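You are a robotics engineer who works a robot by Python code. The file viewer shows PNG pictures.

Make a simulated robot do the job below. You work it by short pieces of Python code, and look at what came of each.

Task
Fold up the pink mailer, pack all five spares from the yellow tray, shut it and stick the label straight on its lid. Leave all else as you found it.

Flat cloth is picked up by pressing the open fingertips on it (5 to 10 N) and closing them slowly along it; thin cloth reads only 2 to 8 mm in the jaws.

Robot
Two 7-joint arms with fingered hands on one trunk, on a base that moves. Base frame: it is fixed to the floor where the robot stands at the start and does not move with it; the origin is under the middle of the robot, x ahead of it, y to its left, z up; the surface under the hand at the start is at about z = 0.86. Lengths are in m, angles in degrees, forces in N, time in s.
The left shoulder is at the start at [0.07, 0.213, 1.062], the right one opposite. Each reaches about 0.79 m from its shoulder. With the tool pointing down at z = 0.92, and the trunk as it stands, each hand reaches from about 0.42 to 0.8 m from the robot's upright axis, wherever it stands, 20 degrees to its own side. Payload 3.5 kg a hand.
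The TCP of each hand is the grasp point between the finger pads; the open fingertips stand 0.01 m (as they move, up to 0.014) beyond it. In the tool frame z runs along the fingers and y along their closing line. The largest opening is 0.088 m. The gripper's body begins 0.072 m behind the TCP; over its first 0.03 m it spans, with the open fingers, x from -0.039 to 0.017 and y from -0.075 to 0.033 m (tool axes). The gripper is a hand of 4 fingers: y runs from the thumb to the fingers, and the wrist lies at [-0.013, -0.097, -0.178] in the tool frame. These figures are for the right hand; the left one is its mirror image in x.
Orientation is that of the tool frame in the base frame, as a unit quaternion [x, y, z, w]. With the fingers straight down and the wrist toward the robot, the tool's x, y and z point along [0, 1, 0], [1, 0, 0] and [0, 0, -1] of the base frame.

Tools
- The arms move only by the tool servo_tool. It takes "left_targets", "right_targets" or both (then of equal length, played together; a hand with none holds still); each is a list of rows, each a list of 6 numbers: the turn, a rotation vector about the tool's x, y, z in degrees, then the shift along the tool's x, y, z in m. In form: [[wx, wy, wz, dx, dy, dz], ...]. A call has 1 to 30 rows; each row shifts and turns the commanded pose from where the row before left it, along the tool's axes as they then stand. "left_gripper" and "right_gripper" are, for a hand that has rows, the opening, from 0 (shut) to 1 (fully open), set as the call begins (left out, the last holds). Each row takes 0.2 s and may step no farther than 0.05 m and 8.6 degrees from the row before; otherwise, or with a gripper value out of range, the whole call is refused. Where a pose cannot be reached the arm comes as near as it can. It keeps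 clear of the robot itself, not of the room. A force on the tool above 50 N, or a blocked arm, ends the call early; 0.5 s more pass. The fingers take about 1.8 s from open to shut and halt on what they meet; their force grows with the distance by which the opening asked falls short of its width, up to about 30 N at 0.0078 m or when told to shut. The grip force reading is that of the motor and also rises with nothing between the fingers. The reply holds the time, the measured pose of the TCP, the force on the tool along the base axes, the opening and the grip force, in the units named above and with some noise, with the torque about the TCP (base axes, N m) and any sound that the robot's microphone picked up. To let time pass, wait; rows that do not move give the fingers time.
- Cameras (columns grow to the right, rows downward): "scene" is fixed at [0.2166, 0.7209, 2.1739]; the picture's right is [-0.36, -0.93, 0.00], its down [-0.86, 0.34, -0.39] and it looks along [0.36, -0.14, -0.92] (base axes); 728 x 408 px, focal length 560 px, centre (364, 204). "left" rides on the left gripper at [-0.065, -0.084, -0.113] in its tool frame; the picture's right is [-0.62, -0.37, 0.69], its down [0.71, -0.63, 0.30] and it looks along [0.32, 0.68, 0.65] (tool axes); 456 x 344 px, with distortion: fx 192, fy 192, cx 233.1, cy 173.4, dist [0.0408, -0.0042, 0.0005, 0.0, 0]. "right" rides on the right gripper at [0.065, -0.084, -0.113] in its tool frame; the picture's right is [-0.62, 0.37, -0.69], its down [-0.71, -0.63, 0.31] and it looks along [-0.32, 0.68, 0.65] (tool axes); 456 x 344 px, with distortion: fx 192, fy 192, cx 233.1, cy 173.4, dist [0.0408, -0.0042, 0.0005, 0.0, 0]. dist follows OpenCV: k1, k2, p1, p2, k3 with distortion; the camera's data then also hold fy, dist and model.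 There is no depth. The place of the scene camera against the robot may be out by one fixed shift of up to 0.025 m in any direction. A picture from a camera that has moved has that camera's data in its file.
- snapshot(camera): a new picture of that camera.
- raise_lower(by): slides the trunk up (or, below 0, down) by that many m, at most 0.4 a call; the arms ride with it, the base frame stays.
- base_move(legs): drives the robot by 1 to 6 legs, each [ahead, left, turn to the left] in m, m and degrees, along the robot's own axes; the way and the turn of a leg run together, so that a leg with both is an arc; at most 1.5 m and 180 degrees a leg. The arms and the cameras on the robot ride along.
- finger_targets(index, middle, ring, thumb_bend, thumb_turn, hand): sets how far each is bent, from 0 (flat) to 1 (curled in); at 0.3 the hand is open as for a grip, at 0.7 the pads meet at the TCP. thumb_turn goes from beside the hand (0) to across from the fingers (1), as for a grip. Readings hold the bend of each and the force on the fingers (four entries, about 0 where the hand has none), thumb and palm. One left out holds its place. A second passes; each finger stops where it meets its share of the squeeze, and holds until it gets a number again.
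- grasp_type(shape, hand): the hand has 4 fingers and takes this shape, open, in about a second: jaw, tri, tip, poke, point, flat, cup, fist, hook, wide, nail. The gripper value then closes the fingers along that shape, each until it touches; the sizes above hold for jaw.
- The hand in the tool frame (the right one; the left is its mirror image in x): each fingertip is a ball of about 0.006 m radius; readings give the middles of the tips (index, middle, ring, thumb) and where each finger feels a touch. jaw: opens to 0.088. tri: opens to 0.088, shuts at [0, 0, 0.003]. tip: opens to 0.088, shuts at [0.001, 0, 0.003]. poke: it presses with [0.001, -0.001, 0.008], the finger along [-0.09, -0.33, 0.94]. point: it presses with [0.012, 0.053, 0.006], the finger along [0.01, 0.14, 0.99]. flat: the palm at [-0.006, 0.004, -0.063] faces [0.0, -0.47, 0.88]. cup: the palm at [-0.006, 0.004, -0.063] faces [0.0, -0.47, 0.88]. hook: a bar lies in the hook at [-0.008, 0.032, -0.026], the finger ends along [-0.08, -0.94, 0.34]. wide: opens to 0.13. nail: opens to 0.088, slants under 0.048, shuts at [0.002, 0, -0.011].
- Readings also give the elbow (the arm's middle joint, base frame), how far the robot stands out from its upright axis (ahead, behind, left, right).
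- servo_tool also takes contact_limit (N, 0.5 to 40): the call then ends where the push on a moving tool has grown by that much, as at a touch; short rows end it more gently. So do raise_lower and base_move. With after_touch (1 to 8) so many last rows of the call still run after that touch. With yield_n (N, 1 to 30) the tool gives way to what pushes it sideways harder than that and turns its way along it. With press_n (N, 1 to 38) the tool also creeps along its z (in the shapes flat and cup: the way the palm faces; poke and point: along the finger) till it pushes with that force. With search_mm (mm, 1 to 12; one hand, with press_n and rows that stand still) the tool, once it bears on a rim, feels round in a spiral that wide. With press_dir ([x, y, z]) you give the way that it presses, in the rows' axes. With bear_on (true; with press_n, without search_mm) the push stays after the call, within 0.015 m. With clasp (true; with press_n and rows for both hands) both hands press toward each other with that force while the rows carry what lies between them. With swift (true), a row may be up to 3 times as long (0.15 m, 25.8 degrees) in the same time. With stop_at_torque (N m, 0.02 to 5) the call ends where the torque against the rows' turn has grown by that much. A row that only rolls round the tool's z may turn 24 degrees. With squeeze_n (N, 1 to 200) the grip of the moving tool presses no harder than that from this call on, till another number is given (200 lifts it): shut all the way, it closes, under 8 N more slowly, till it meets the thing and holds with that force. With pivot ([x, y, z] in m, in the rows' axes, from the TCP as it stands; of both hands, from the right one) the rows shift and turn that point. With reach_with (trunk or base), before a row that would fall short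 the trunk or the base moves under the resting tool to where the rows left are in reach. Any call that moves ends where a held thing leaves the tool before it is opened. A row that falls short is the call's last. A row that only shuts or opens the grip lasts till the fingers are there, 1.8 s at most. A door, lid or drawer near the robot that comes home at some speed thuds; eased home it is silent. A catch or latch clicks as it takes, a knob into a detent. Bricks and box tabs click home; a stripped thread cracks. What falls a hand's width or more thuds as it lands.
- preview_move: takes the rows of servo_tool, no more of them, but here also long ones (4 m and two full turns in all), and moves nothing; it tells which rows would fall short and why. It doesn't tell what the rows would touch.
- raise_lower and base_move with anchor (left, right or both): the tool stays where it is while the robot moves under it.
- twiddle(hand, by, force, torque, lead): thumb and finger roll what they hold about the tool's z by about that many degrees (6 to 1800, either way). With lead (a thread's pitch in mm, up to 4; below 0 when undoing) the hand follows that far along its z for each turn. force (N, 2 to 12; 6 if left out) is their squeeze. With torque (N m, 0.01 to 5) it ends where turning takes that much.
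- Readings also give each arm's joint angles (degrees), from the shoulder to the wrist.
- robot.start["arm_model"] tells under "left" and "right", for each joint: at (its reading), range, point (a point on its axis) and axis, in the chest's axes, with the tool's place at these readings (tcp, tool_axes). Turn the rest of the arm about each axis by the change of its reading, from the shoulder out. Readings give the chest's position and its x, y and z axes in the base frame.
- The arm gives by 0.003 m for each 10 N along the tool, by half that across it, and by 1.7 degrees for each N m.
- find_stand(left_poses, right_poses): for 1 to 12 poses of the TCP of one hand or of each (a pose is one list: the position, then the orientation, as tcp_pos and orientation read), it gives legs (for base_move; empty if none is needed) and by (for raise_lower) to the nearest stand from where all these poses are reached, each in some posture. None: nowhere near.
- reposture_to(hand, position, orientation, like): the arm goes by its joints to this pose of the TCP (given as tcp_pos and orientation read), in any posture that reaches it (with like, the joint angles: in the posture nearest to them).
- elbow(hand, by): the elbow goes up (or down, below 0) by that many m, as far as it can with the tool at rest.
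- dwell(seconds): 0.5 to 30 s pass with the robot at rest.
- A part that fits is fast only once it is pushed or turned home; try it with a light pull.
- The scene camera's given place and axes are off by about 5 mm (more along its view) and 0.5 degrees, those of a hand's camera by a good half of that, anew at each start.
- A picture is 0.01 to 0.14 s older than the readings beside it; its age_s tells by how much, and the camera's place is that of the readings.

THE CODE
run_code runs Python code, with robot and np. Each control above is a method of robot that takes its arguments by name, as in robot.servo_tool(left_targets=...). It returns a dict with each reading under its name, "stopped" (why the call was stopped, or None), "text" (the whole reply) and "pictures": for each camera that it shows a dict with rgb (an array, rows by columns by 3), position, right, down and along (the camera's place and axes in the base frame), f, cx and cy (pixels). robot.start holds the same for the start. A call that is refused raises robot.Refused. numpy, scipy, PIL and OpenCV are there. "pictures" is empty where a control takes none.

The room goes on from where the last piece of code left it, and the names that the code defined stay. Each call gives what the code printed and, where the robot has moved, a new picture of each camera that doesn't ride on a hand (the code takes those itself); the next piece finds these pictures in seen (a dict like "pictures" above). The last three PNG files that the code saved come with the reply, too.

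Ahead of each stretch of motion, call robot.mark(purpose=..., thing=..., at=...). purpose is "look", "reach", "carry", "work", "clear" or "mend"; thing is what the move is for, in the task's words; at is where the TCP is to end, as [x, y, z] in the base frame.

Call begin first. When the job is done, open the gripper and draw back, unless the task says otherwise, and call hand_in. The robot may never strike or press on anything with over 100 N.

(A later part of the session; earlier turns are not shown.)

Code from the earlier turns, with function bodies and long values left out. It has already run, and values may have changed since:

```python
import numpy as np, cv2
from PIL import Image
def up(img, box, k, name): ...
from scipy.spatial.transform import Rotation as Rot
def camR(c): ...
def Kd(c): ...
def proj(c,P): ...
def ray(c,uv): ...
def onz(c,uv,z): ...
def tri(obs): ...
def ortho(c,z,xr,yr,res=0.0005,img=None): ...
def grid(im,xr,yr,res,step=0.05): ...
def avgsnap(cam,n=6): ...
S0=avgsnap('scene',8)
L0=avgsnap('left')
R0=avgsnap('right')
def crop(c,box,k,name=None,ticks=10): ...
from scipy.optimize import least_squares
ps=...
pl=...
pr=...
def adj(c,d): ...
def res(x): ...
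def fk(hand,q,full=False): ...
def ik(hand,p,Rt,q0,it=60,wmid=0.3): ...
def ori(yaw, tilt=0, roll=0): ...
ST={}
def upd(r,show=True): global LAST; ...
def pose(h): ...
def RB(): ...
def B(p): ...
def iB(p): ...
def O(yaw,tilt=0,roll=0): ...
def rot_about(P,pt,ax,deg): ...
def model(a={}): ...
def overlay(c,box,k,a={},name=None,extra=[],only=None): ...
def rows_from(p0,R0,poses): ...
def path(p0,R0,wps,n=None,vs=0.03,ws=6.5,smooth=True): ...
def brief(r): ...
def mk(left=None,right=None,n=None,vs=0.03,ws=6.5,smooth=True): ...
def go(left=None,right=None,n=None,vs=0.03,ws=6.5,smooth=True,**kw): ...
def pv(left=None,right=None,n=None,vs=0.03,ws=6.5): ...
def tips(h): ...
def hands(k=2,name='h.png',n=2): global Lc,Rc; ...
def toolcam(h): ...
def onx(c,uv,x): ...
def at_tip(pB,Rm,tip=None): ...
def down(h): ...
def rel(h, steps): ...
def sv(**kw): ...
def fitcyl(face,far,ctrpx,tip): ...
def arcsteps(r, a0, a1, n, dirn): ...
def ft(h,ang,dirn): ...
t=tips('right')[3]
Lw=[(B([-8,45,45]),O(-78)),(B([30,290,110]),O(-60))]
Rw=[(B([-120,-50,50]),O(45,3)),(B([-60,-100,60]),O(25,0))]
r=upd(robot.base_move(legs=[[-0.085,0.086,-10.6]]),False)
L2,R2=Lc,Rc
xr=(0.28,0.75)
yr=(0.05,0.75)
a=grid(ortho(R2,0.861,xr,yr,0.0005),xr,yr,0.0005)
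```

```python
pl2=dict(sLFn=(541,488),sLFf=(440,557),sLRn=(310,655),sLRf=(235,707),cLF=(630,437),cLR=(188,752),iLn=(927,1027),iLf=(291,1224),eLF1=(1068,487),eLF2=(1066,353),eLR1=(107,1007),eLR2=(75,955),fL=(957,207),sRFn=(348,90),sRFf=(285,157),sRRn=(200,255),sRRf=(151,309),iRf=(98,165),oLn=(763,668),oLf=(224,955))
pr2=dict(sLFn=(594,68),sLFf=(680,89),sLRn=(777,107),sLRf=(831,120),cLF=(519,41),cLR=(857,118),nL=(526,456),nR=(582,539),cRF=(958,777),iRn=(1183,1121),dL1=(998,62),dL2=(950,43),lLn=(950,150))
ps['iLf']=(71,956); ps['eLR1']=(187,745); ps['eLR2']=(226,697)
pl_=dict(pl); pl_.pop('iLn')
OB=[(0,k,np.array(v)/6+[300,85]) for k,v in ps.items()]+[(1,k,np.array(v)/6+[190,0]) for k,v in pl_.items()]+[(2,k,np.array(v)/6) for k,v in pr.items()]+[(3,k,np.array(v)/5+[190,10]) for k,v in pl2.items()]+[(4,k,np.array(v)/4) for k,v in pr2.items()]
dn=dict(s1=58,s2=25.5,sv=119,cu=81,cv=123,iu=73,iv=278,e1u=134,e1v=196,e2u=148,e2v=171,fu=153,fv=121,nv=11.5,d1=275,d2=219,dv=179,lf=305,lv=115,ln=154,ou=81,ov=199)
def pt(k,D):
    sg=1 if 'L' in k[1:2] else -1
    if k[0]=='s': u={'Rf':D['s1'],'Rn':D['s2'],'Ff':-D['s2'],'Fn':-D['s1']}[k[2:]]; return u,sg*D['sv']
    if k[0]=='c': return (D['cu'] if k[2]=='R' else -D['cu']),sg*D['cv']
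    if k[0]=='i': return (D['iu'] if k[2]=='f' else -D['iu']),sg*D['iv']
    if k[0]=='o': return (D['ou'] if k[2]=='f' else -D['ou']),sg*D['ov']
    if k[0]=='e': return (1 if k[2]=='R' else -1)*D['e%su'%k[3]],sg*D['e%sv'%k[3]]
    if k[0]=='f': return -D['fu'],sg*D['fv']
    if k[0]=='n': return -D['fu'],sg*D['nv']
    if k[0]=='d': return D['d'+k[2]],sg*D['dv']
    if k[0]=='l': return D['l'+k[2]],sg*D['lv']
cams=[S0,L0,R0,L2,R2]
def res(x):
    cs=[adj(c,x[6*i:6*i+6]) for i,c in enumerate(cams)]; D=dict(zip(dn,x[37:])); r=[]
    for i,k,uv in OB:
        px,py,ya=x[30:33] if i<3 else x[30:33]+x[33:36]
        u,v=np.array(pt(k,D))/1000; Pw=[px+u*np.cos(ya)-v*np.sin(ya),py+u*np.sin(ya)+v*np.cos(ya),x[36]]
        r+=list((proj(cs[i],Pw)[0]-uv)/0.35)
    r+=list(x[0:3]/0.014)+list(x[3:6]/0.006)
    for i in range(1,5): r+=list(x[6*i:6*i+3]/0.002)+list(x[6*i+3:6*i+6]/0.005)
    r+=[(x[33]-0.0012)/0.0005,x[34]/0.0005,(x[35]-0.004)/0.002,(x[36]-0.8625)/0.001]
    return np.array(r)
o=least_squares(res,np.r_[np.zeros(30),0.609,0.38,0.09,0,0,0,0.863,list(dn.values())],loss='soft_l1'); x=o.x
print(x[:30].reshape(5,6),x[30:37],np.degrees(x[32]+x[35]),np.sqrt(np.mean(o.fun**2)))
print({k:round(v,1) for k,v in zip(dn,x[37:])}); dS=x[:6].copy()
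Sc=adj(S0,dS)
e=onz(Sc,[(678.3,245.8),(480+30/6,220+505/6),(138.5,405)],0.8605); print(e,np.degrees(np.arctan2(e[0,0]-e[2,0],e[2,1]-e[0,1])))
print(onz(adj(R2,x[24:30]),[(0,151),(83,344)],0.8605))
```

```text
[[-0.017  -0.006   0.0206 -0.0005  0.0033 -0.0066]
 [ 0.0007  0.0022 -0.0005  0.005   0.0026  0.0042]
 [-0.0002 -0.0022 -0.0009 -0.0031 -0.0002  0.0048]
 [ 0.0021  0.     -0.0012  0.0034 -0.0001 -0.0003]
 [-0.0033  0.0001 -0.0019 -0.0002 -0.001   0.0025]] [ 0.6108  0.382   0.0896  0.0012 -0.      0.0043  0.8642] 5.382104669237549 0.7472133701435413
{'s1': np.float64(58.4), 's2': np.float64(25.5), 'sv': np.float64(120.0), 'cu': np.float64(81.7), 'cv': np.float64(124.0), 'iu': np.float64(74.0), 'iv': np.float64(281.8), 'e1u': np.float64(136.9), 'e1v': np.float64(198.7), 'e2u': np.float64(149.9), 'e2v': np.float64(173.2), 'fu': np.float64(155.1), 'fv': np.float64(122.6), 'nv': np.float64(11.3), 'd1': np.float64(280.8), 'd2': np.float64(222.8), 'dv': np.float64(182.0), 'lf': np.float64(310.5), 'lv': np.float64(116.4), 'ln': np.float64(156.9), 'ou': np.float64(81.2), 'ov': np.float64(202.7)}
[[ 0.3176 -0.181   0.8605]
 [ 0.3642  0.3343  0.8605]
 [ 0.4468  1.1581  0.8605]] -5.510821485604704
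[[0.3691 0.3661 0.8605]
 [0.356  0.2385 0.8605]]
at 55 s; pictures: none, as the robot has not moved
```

```python
BO=np.array([0.612,0.382,0.863]); BYAW=5.38
def model(a={}):
    g=lambda k:a.get(k,0); out={}
    def poly(l): return np.array([[x,y,0] for x,y in l],float)
    out['base']=poly([(-81.5,-125),(81.5,-125),(81.5,125),(-81.5,125)])
    F=lambda P:rot_about(P,np.array([-81.5,0,0]),[0,1,0],g('F')); K=lambda P:rot_about(P,np.array([81.5,0,0]),[0,-1,0],g('K'))
    Ld=lambda P:K(rot_about(P,np.array([157,0,0]),[0,-1,0],g('lid')))
    out['F']=F(poly([(-81.5,-122.6),(-155.2,-122.6),(-155.2,-11.5),(-144,0),(-155.2,11.5),(-155.2,122.6),(-81.5,122.6)]))
    out['K']=K(poly([(81.5,-122.6),(157,-122.6),(157,122.6),(81.5,122.6)]))
    out['lid']=Ld(poly([(157,-116.4),(310.5,-116.4),(310.5,116.4),(157,116.4)]))
    out['T']=Ld(rot_about(poly([(310.5,-112),(367,-112),(379,-100),(379,100),(367,112),(310.5,112)]),np.array([310.5,0,0]),[0,-1,0],g('T')))
    for n,sg in (('L',1),('R',-1)):
        m=np.array([1,sg,1]); rx=lambda P,v,d:rot_about(P,np.array([0,v,0]),[1,0,0],d)
        out['eF'+n]=F(rx(poly([(-83,122.6),(-83,199),(-137,199),(-150,173.2),(-153,122.6)]),122.6,g('eF'+n))*m)
        out['eK'+n]=K(rx(poly([(83,122.6),(83,199),(137,199),(150,173.2),(153,122.6)]),122.6,g('eK'+n))*m)
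        out['d'+n]=Ld(rx(poly([(158.5,116.4),(171,141),(193,164.5),(222.8,182),(280.8,182),(306,116.4)]),116.4,g('d'+n))*m)
        S=lambda P:rx(P,126,g('S'+n))
        out['S'+n]=S(poly([(-81.2,126),(-81.2,202.5),(81.2,202.5),(81.2,126)]))*m
        out['p'+n]=S(rx(poly([(-78.5,202.5),(-78.5,209),(78.5,209),(78.5,202.5)]),202.5,g('p'+n)))*m
        out['I'+n]=S(rx(rx(poly([(-78.5,209),(-74,281.8),(74,281.8),(78.5,209)]),209,g('I'+n)),202.5,g('p'+n)))*m
        for j,u0 in enumerate((25.5,-58.4)): out['slot%s%d'%(n,j)]=poly([(u0,118),(u0+32.9,118),(u0+32.9,122),(u0,122)])*m
    return out
def pl_R(pb,Ob,C,yaw):
    Rz=Rot.from_euler('z',yaw,degrees=True).as_matrix(); return (np.array(C)+Rz@np.array(pb)/1000,Rz@Ob)
Cf=np.array([0.4215,0.375,0.863]); Yf=-5.5
pb=[-22,-20,9]; Ob=ori(15,1.2)
pv(right=[pl_R([-22,-20,16],Ob,BO,BYAW),pl_R(pb,Ob,Cf,Yf)])
def chk(h,p,Rt,q0=None):
    C=np.array(ST['chest position']); A=np.array(ST['chest axes']).T
    q,e,er,mg=ik(h,(p-C)@A,A.T@Rt,ST[h+'_joint angles'] if q0 is None else q0); print(h[0],np.round(q),'err %.3f %.1f margin %.0f'%(e,er,mg)); return q
for pb_,o_ in (([-135,60,-12],ori(-60,5)),([-135,60,-12],ori(-45,5)),([-40,90,50],ori(-60,5)),([170,190,0],ori(-60,15)),([-60,230,-12],ori(-20,5)),([0,125,40],ori(-90,0))):
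    chk('left',*pl_R(pb_,o_,Cf,Yf))
robot.mark(purpose='reach',thing='base panel of the pink mailer',at=list(B(pb)))
r=go(right=[pl_R([-60,-45,45],ori(15,1.2),BO,BYAW),pl_R([-22,-20,13],Ob,BO,BYAW)],right_gripper=1.0)
r=sv(right_targets=[[0]*6]*4,press_n=9,press_dir=down('right'))
print(tips('right'))
```

```text
rows 14
every row is in reach
right fingertips at the last pose, as now bent (base frame): [[0.445, 0.371, 0.87], [0.449, 0.357, 0.87], [0.453, 0.344, 0.873], [0.35, 0.349, 0.87]]
l [129.   6.   4. 139. -34.  27. -75.] err 0.000 0.0 margin 5
l [128.   5.  10. 143. -24.  43. -58.] err 0.000 0.0 margin 1
l [140.   4.  -3. 123. -36.   3. -61.] err 0.000 0.0 margin 21
l [ 97.  20.   4.  44. -53. -28. -43.] err 0.000 0.0 margin 31
l [130.  10. -23. 134. -44.  32. -54.] err 0.000 0.0 margin 10
l [129.   5.  -7.  96. -46. -29. -74.] err 0.000 0.0 margin 28
t 60.0 stopped: None
  left B [ -6.4 268.6  98.7] F(box) [ 0.1  0.2 -0.3] w 0.0001 g 0.1 ff [0.1, 0.0, 0.0, 0.1, 0.0, 0.0] q [115.  19. -21.  47. -67. -37. -28.]
  right B [-19.2 -20.1  12.8] F(box) [ 0.4  1.2 -0.3] w 0.0818 g 0.0 ff [0.1, 0.0, 0.0, 0.0, 0.0, 0.0] q [109.  -1.  39.  65.  22.  -7. -34.]
  > right joints allow a turn about the tool's z of: [50.0, -50.0]
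t 61.3 stopped: None
  left B [ -7.8 266.8  99.5] F(box) [ 0.3  0.2 -0.4] w 0.0001 g 0.1 ff [0.0, 0.0, 0.0, 0.0, 0.0, 0.0] q [115.  19. -21.  47. -67. -38. -28.]
  right B [-19.8 -18.9   6.5] F(box) [-2.6 -1.3  8.7] w 0.0818 g 0.0 ff [0.0, 6.9, 0.1, 0.1, 2.1, 0.0] q [108.  -1.  38.  65.  21.  -6. -34.]
  > right joints allow a turn about the tool's z of: [50.0, -50.0]
[[ 25.5508  -1.0491   4.6897]
 [ 30.4048 -15.9009   4.9593]
 [ 35.3189 -27.7308   7.4481]
 [-68.99   -32.0668   4.1133]]
at 61 s; pictures: scene
```

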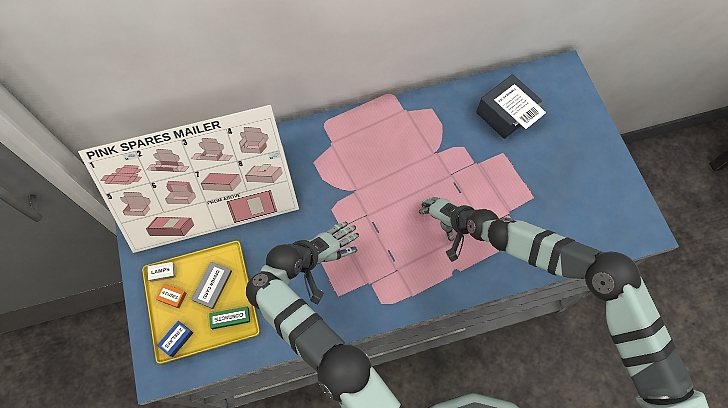

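```python
robot.mark(purpose='carry',thing='pink mailer to the bench edge',at=list(pl_R(pb,Ob,Cf,Yf)[0]))
p,Rm=pose('right'); tgt=pl_R(iB(p),RB().T@Rm,Cf,Yf)
r=go(right=[tgt],n=13,press_n=9,press_dir=down('right'))
BO=Cf.copy(); BYAW=Yf
print(tips('right'))
def scene(a={},name='s.png',box=(300,130,570,380),k=5,extra=[]):
    global Sc
    Sc=adj(avgsnap('scene',3),dS); overlay(Sc,box,k,a,name=name,extra=extra)
scene(); hands()
```

```text
t 64.6 stopped: None
  left B [ -7.1 268.5  99.5] F(box) [-0.8 -0.6 -0.7] w 0.0001 g 0.1 ff [0.0, 0.1, 0.1, 0.0, 0.0, 0.0] q [115.  19. -21.  47. -67. -38. -28.]
  right B [-212.5   -5.5    5.4] F(box) [2.1 0.6 5.8] w 0.085 g 0.1 ff [0.0, 6.2, 0.0, 0.0, 0.1, 0.0] q [124.   3.  44. 120.  40.  28.   3.]
  > right joints allow a turn about the tool's z of: [70.0, -180.0]
[[ 26.63    -2.276    3.7999]
 [ 30.2458 -16.0174   2.8203]
 [ 36.4566 -28.9167   6.7414]
 [-67.8158 -33.5693   2.7566]]
at 65 s; pictures: scene, s.png, h.png
```

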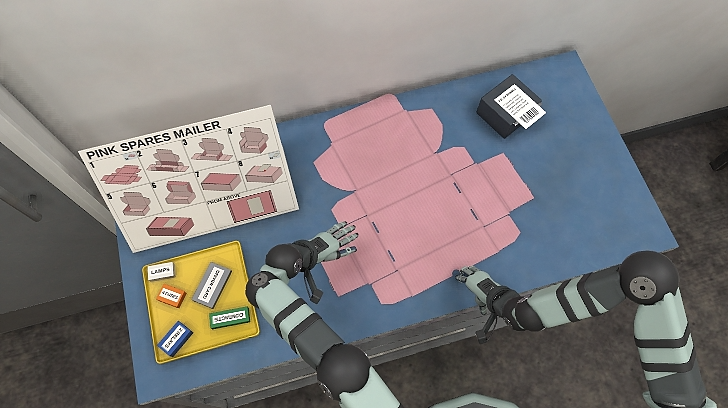

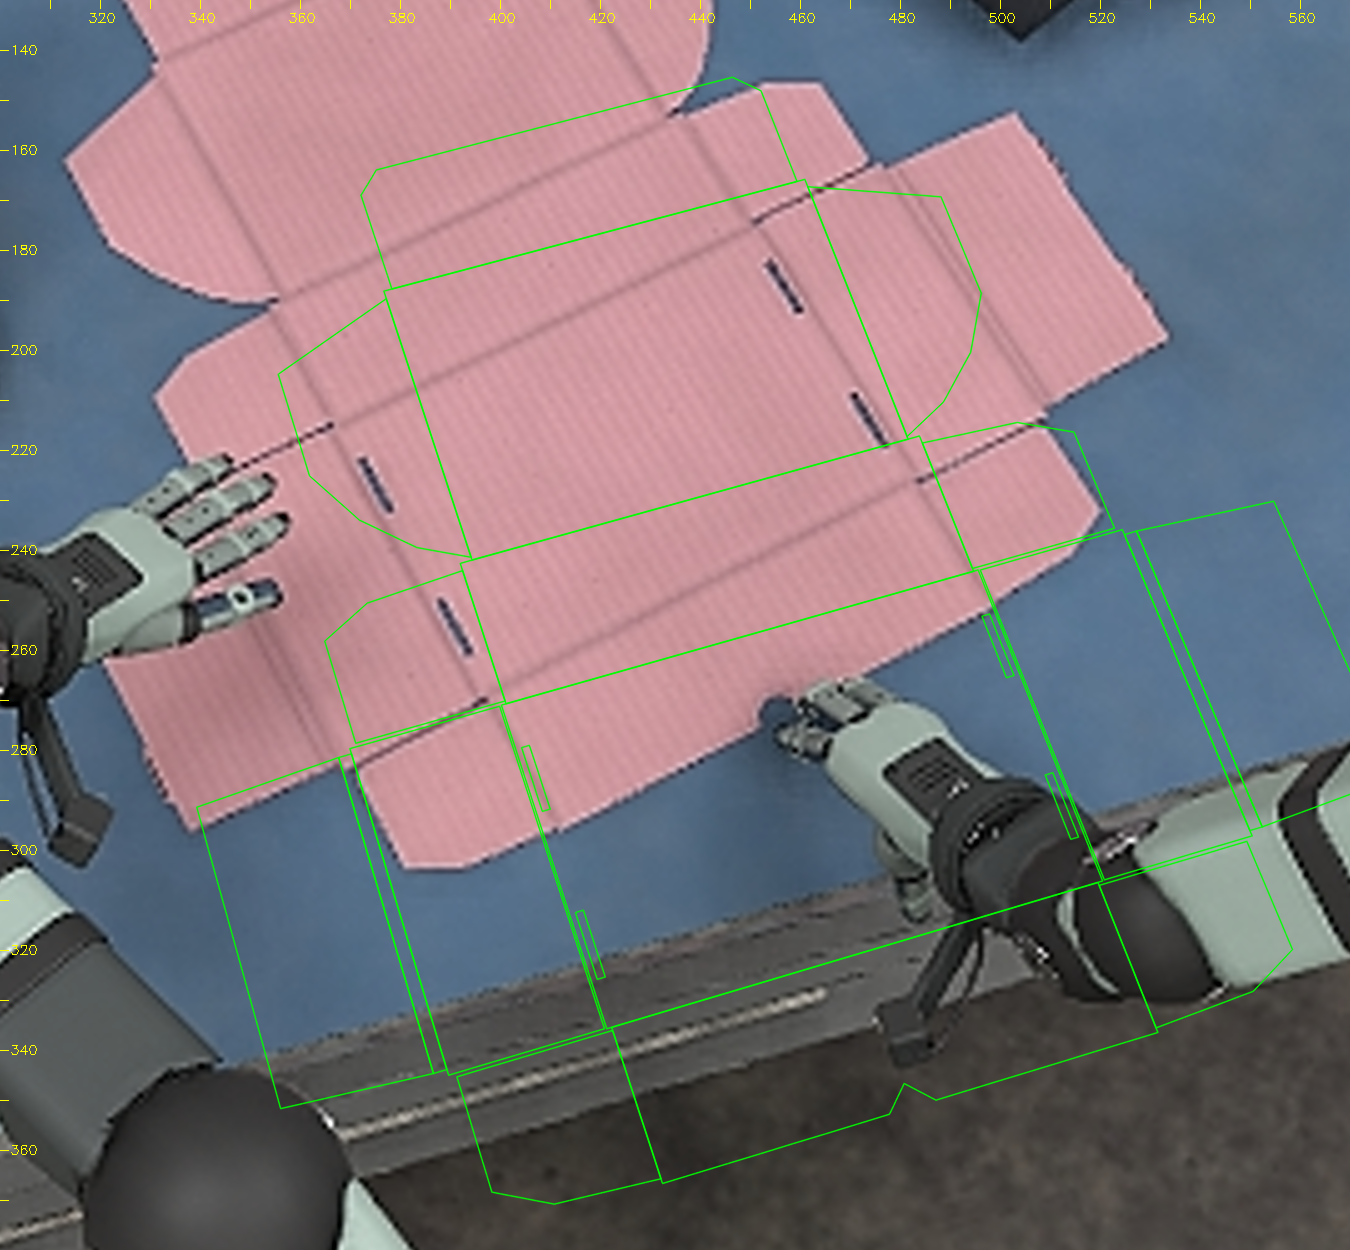

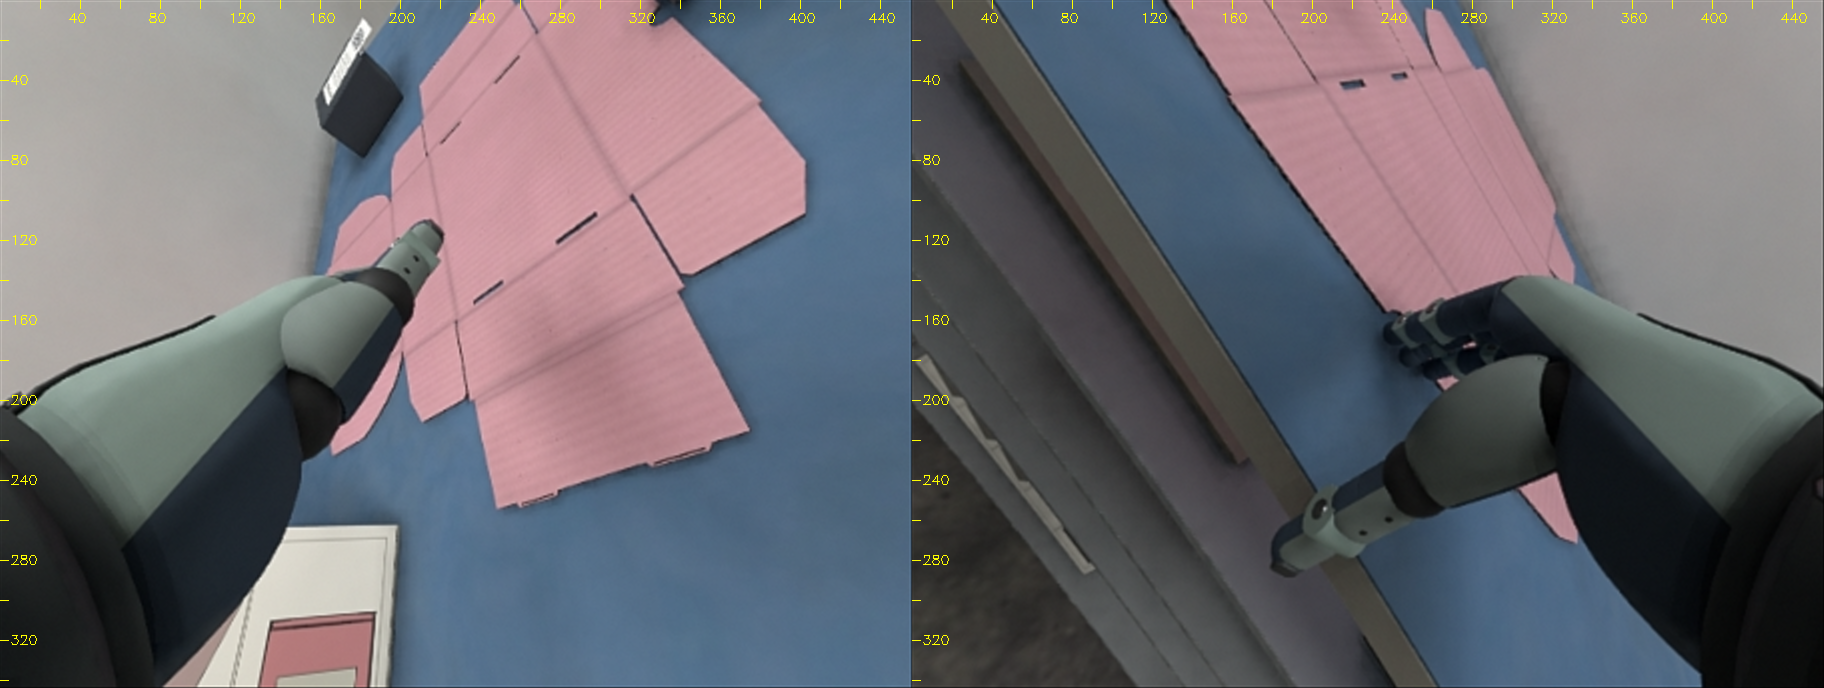

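```python
BO=np.array([0.612,0.382,0.863]); BYAW=5.38
robot.mark(purpose='mend',thing='base panel of the pink mailer',at=list(B([-12,-15,0])))
Ob=ori(25,0)
r=go(right=[pl_R([-190,-5,30],ori(10,0),BO,BYAW),pl_R([-12,-15,22],Ob,BO,BYAW)])
upd(robot.grasp_type(shape='wide',hand='right'),False)
print(ST['right_fingertips'],ST['right_bend']); print(tips('right'))
Rc=avgsnap('right',2); crop(Rc,(120,100,340,340),5,'b.png')
```

```text
t 66.9 stopped: None
  left B [ -7.1 268.3 100. ] F(box) [-0.1 -0.2 -0.1] w 0.0001 g 0.1 ff [0.0, 0.1, 0.0, 0.0, 0.0, 0.0] q [115.  19. -21.  47. -68. -37. -28.]
  right B [-14.1 -14.9  15.1] F(box) [-0.3 -0.2 -0.4] w 0.0821 g 0.0 ff [0.1, 0.1, 0.0, 0.0, 0.1, 0.0] q [107.  -2.  36.  58.  15. -18. -41.]
  > right joints allow a turn about the tool's z of: [50.0, -30.0]
[[0.0044, 0.0695, -0.0104], [-0.0092, 0.0696, -0.0099], [-0.0231, 0.0689, -0.0128], [-0.0011, -0.0698, -0.0116]] [0.13, 0.16, 0.14, 0.0, 1.0]
[[ 47.3527  18.4013  24.9424]
 [ 53.1918   6.1223  24.3506]
 [ 58.4686  -6.7755  27.1634]
 [-76.5188 -45.525   27.2809]]
at 68 s; pictures: scene, b.png
```

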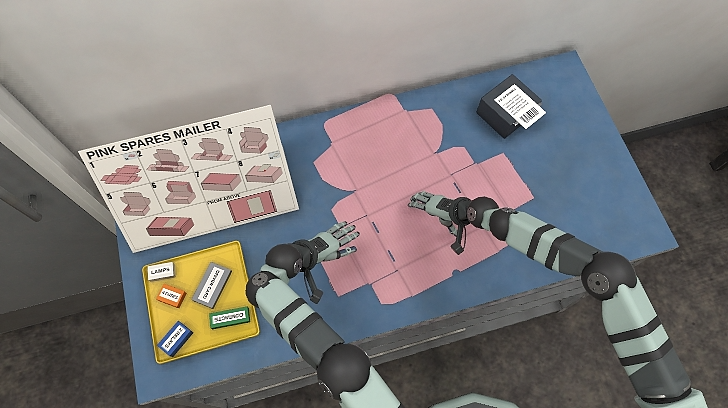

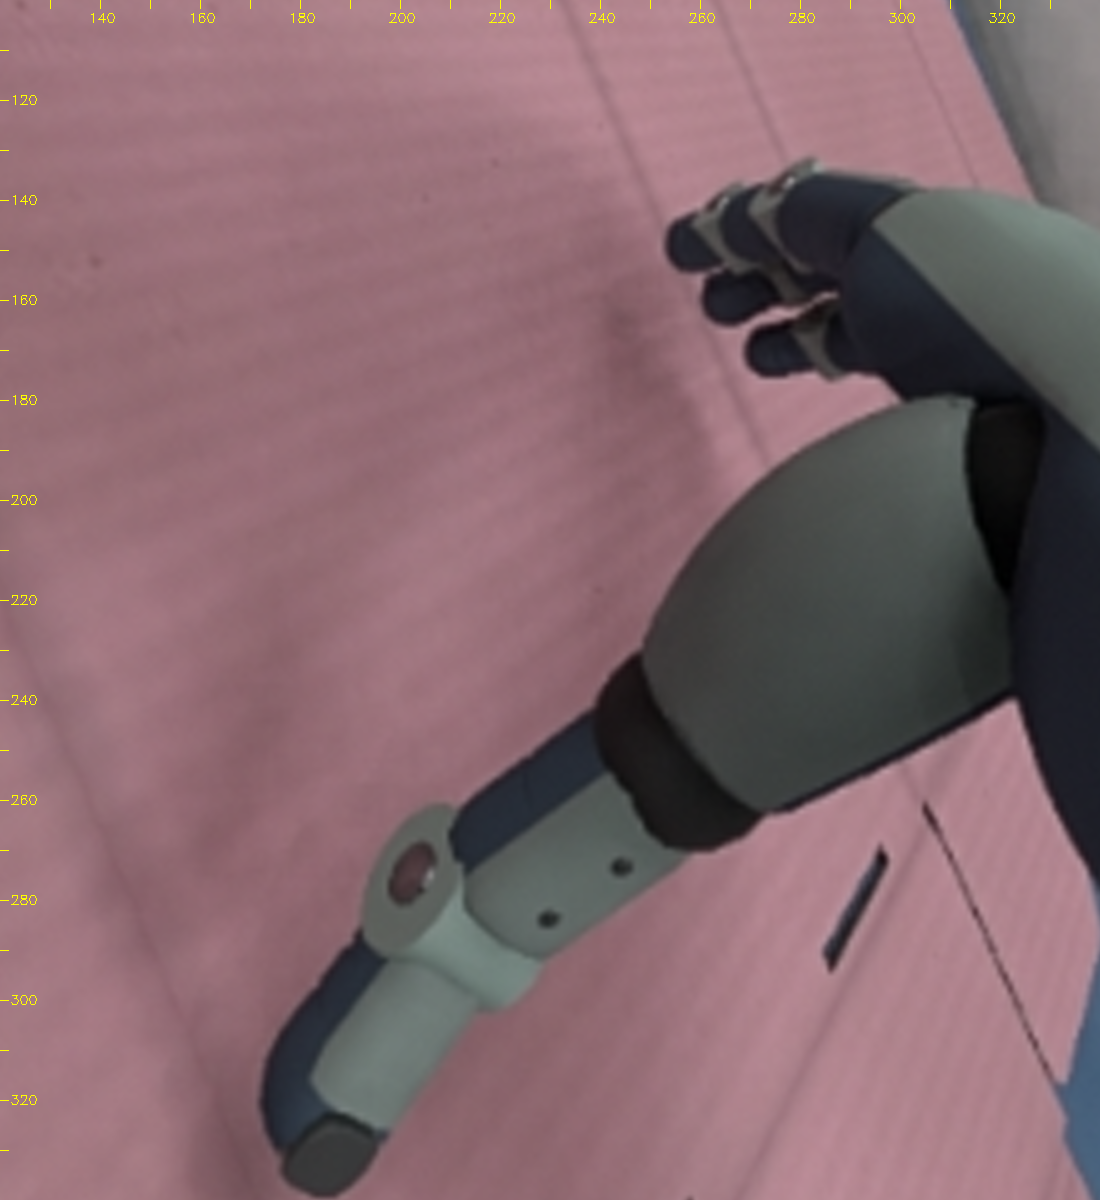

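```python
def pinkmask(img):
    f=img.astype(float); return (f[...,0]-f[...,1]>18)&(f[...,0]>f[...,2]+8)&(f[...,0]>95)&(f[...,2]>f[...,1]-6)
from scipy.ndimage import map_coordinates, gaussian_filter
def fitpose(c,a={},panels=None,free=(),rng=8,verbose=True,apply=True):
    # fits blank pose (and free fold angles) to pink/blue boundaries
    global BO,BYAW
    f=c['rgb'].astype(float); pk=f[...,0]-f[...,2]; blue=(f[...,2]-f[...,0]>18)
    bo,by=BO.copy(),BYAW; a=dict(a); x=np.r_[0,0,0,[a.get(k,0) for k in free]].astype(float)
    def pts(x):
        aa=dict(a); aa.update(zip(free,x[3:])); M=model(aa); P=[];Tn=[]
        for n,Pp in M.items():
            if n.startswith('slot') or (panels and n not in panels): continue
            for i in range(len(Pp)):
                p0,p1=Pp[i],Pp[(i+1)%len(Pp)]; L0_=np.linalg.norm(model0[n][i]-model0[n][(i+1)%len(Pp)]); m=int(L0_/9)
                for t in (np.arange(m)+.5)/max(m,1): P.append(p0+t*(p1-p0)); Tn.append((p1-p0)/L0_)
        Rz=Rot.from_euler('z',by+x[2],degrees=True).as_matrix(); W=lambda Q:bo+np.r_[x[:2],0]/1000+np.array(Q)/1000@Rz.T
        uv=proj(c,W(P)); t=proj(c,W(np.array(P)+np.array(Tn)))-uv; t/=np.linalg.norm(t,axis=1)[:,None]+1e-9
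        return uv,np.c_[-t[:,1],t[:,0]]
    for it,rg in enumerate((rng,rng*.6,3,2.5)):
        uv,nn=pts(x); ss=np.arange(-rg,rg+.01,.25); idx=[];tg=[]
        for i in range(len(uv)):
            q=uv[i]+ss[:,None]*nn[i]
            if q.min()<3 or q[:,0].max()>pk.shape[1]-4 or q[:,1].max()>pk.shape[0]-4: continue
            v=map_coordinates(pk,[q[:,1],q[:,0]],order=1)
            z=np.where(np.sign(v[:-1])!=np.sign(v[1:]))[0]
            if len(z)!=1: continue
            j=z[0]; q0=q[j]+(q[j+1]-q[j])*v[j]/(v[j]-v[j+1]); e=[map_coordinates(pk,[[p[1]],[p[0]]],order=1)[0] for p in (q0+2*nn[i],q0-2*nn[i])]
            if max(e)>18 and min(e)<-18: idx.append(i); tg.append(q0)
        idx=np.array(idx); tg=np.array(tg); n0=nn[idx]
        o=least_squares(lambda x:((pts(x)[0][idx]-tg)*n0).sum(1),x,loss='cauchy',f_scale=0.7 if it>1 else 2,diff_step=None,x_scale=1.0); x=o.x
    if verbose: print('fit',np.round(x,1),'n',len(idx),'med',np.round(np.median(abs(o.fun)),2))
    if apply: BO=bo+np.r_[x[:2],0]/1000; BYAW=by+x[2]; print('BO',BO,'yaw',round(BYAW,2))
    a.update(zip(free,x[3:])); return a
model0=model()
Sc=adj(avgsnap('scene',2),dS); fitpose(Sc)
robot.mark(purpose='carry',thing='pink mailer to the bench edge',at=list(pl_R([-9,-15,-5],ori(25,1),Cf,Yf)[0]))
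r=go(right=[(B([-9,-15,-2]),O(25,1.0))],n=3)
r=sv(right_targets=[[0]*6]*4,press_n=8,press_dir=down('right')); print(tips('right'))
p,Rm=pose('right'); pb=iB(p); Ob=RB().T@Rm
Cm=BO+(Cf-BO)*0.27; Ym=BYAW+(Yf-BYAW)*0.35
r=go(right=[pl_R(pb,Ob,Cm,Ym)],n=5,press_n=8,press_dir=down('right'))
BO,BYAW=Cm.copy(),Ym
scene(box=(300,100,570,350))
```

```text
fit [ 1.  -0.2  0.2] n 190 med 0.16
BO [0.613  0.3818 0.863 ] yaw 5.55
t 68.9 stopped: None
  left B [ -6.9 268.7  99.7] F(box) [0.2 0.7 0.7] w 0.0001 g 0.0 ff [0.1, 0.0, 0.0, 0.0, 0.1, 0.0] q [115.  19. -21.  47. -68. -37. -28.]
  right B [ -7.8 -15.3  -3.7] F(box) [0.5 1.  0.4] w 0.1291 g 0.0 ff [0.1, 0.0, 0.0, 0.0, 0.0, 0.0] q [104.  -2.  35.  55.  14. -16. -42.]
  > right joints allow a turn about the tool's z of: [50.0, -30.0]
t 70.0 stopped: None
  left B [ -7.1 268.4 100.3] F(box) [ 0.5 -0.4  0.1] w 0.0001 g 0.0 ff [0.0, 0.0, 0.0, 0.1, 0.0, 0.1] q [115.  19. -21.  47. -67. -38. -28.]
  right B [ -6.9 -15.7  -8.2] F(box) [-1.9 -0.1  7.5] w 0.1296 g 0.2 ff [0.2, 3.3, 0.0, 0.1, 4.0, 0.0] q [103.  -3.  35.  54.  13. -16. -42.]
  > right joints allow a turn about the tool's z of: [50.0, -30.0]
[[ 54.3875  18.7328   5.5882]
 [ 60.5198   6.0345   5.5642]
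 [ 66.5304  -7.164    6.6332]
 [-70.9602 -46.1298   4.8124]]
t 71.5 stopped: None
  left B [ -7.7 269.8  99.8] F(box) [-0.  -0.3  1.3] w 0.0001 g 0.1 ff [0.1, 0.0, 0.0, 0.0, 0.1, 0.0] q [115.  19. -21.  47. -67. -38. -28.]
  right B [-58.3 -12.7  -7.2] F(box) [ 5.1 -0.2  7.9] w 0.1296 g 0.0 ff [0.0, 2.4, 0.0, 0.0, 5.8, 0.0] q [111.   2.  36.  76.  16.  -2. -36.]
  > right joints allow a turn about the tool's z of: [70.0, -60.0]
at 72 s; pictures: scene, s.png
```

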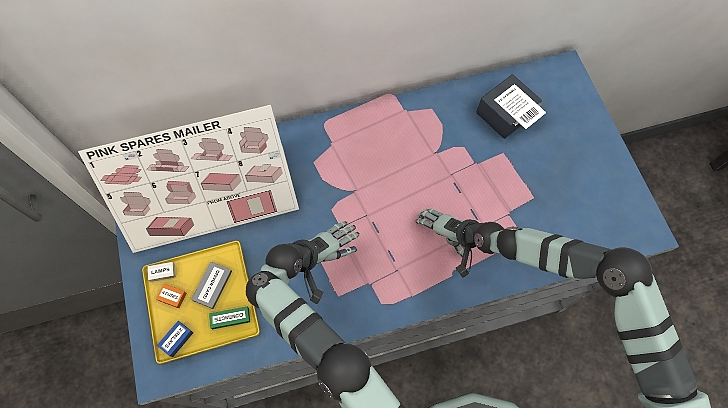

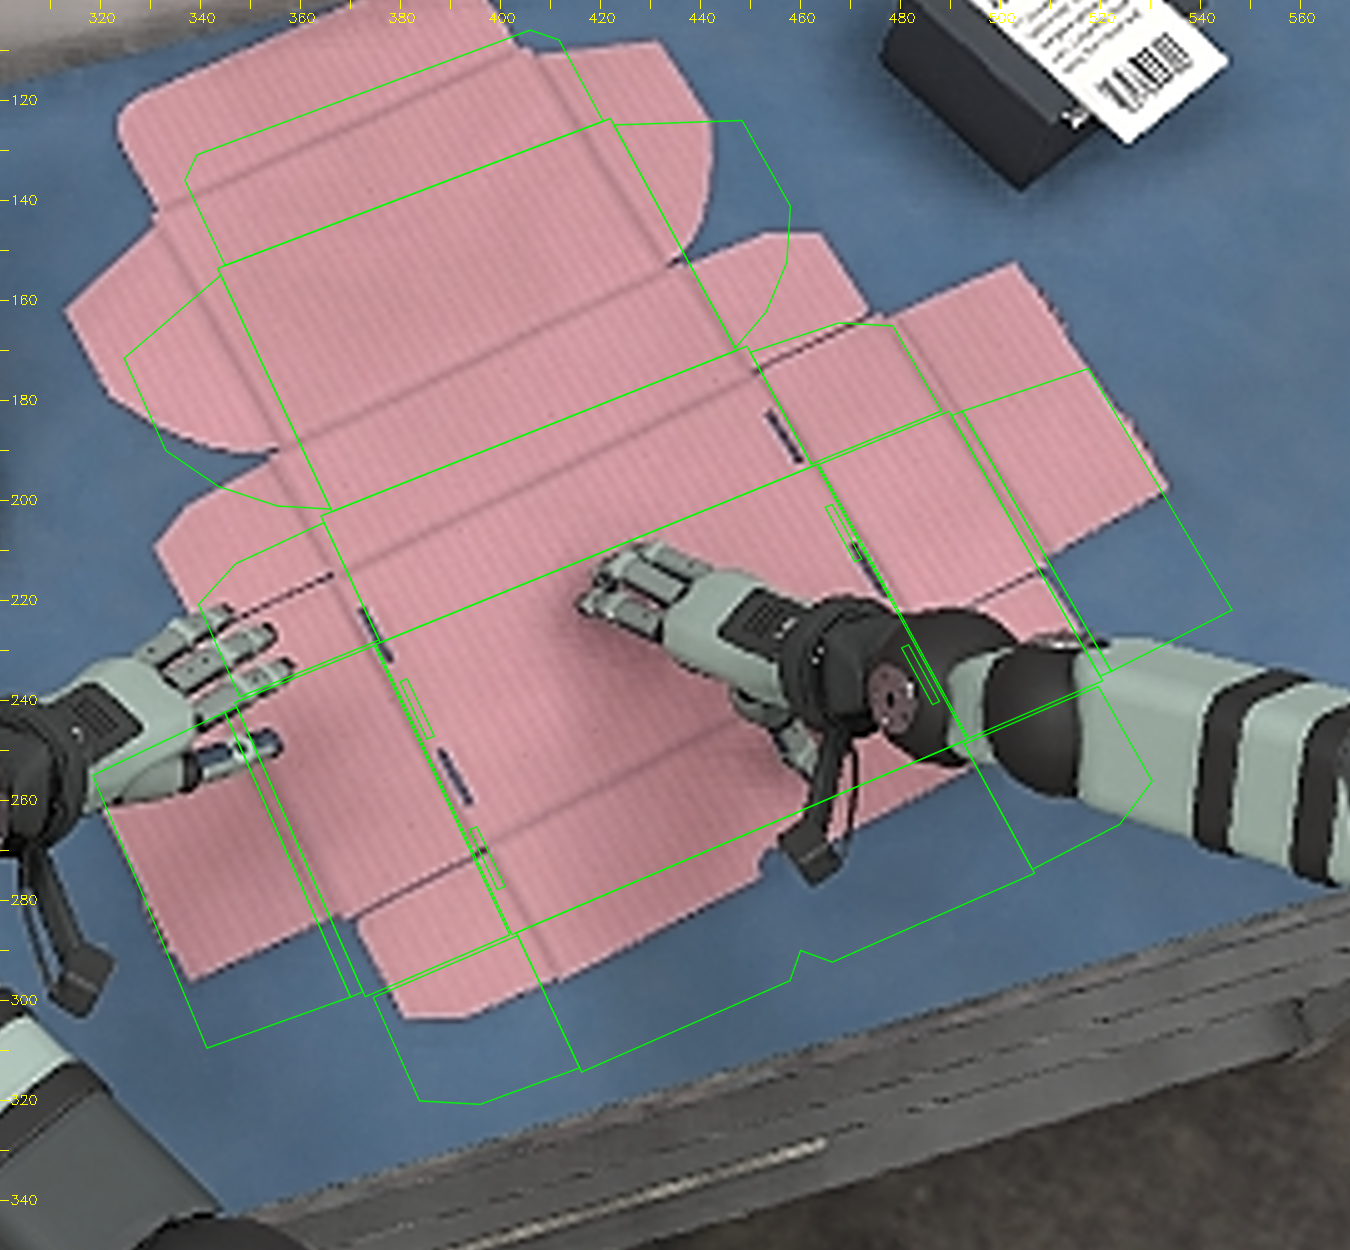

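```python
BO=np.array([0.613,0.3818,0.863]); BYAW=5.55
def tipv(h,i): return np.array(ST[h+'_fingertips'][i])
OL=ori(-10,-20); OR=ori(8,-6)
tl,tr=tipv('left',1),tipv('right',1)
Lw=[at_tip([93,246,40],RB()@OL,tl),at_tip([93,246,12],RB()@OL,tl)]
Rw=[at_tip([20,-40,45],O(18,-3),tr),at_tip([93,-246,40],RB()@OR,tr),at_tip([93,-246,16],RB()@OR,tr)]
pv(Lw,Rw)
robot.mark(purpose='mend',thing='rear edges of the pink mailer\'s side panels',at=list(Rw[-1][0]))
r=go(Lw,Rw)
print(tips('left'),tips('right'))
hands()
```

```text
rows 12
right hand would fall short: row 11 (row 11: the arm is stretched; short by 0.009 m and 0.0 degrees; no clear posture reaches the last pose from here; it does with the base 0.1 m ahead and 0.0 to the left; it does with the tool turned by [7.0, -29.0, 0.0] degrees about the base axes; with reach_with the robot looks for a place from which the rows are in reach)
left fingertips at the last pose, as now bent (base frame): [[0.675, 0.615, 0.883], [0.682, 0.633, 0.875], [0.678, 0.652, 0.881], [0.648, 0.593, 0.912]]
right fingertips at the last pose, as now bent (base frame): [[0.722, 0.16, 0.872], [0.726, 0.145, 0.872], [0.729, 0.133, 0.874], [0.586, 0.121, 0.888]]
t 74.8 stopped: None
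  left B [  4.5 250.5  41.3] F(box) [-0.8 -0.   0.1] w 0.0001 g 0.1 ff [0.0, 0.0, 0.0, 0.0, 0.0, 0.1] q [117.  -1. -24.  63. -29. -34.  15.]
  right B [  17.  -241.    21.4] F(box) [ 0.1 -0.3  0.8] w 0.1285 g 0.0 ff [0.1, 0.0, 0.0, 0.1, 0.0, 0.0] q [ 92.   5.  12.  15.  -1. -49. -26.]
  > right hand out of reach, approached as far as the arm can: row 11 (row 11: the arm is stretched; short by 0.008 m and 0.0 degrees)
  > left joints allow a turn about the tool's z of: [40.0, -70.0]
  > right joints allow a turn about the tool's z of: [40.0, 0.0]
[[ 84.9615 226.9558  32.9402]
 [ 93.551  244.3434  25.5138]
 [ 92.3631 263.529   32.0185]
 [ 56.308  206.9587  61.8571]] [[  87.4439 -225.6801   25.2696]
 [  89.8948 -239.774    25.202 ]
 [  91.1141 -253.6462   27.1752]
 [ -51.2193 -251.023    42.4599]]
at 75 s; pictures: scene, h.png
```

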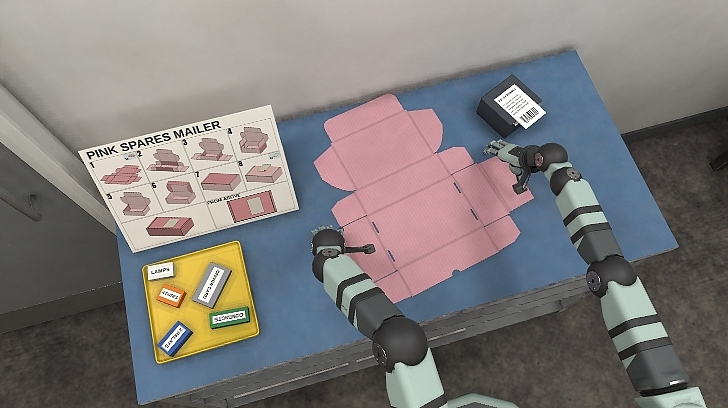

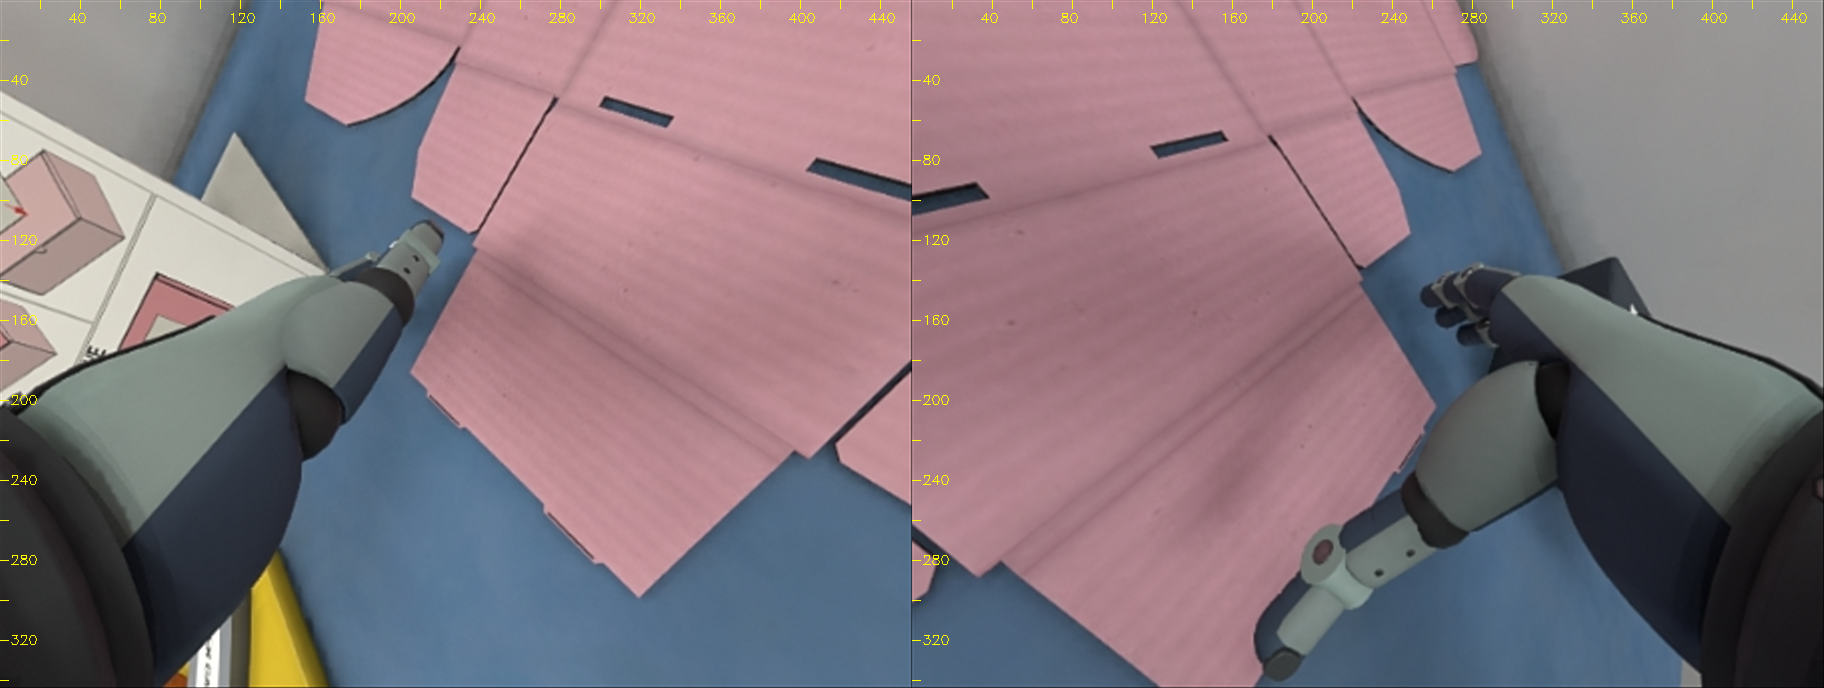

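```python
OR=ori(6,-2.5)
Lw=[at_tip([88,244,7],RB()@OL,tl)]; Rw=[at_tip([86,-234,7],RB()@OR,tr)]
pv(Lw,Rw,n=4)
pv(Lw,[at_tip([86,-234,1],RB()@OR,tr)],n=4)
overlay(Rc,(180,90,340,260),6,name='a.png',extra=[B([86,-234,0])]);overlay(Lc,(150,70,310,240),6,name='b.png',extra=[B([88,244,0])])
```

```text
rows 4
every row is in reach
left fingertips at the last pose, as now bent (base frame): [[0.669, 0.614, 0.879], [0.676, 0.632, 0.871], [0.673, 0.651, 0.877], [0.643, 0.592, 0.908]]
right fingertips at the last pose, as now bent (base frame): [[0.715, 0.171, 0.871], [0.717, 0.158, 0.87], [0.72, 0.144, 0.873], [0.576, 0.139, 0.878]]
rows 4
every row is in reach
left fingertips at the last pose, as now bent (base frame): [[0.669, 0.614, 0.879], [0.676, 0.632, 0.871], [0.673, 0.651, 0.877], [0.643, 0.592, 0.908]]
right fingertips at the last pose, as now bent (base frame): [[0.715, 0.171, 0.865], [0.717, 0.158, 0.864], [0.72, 0.144, 0.867], [0.576, 0.139, 0.872]]
at 75 s; pictures: scene, a.png, b.png
```

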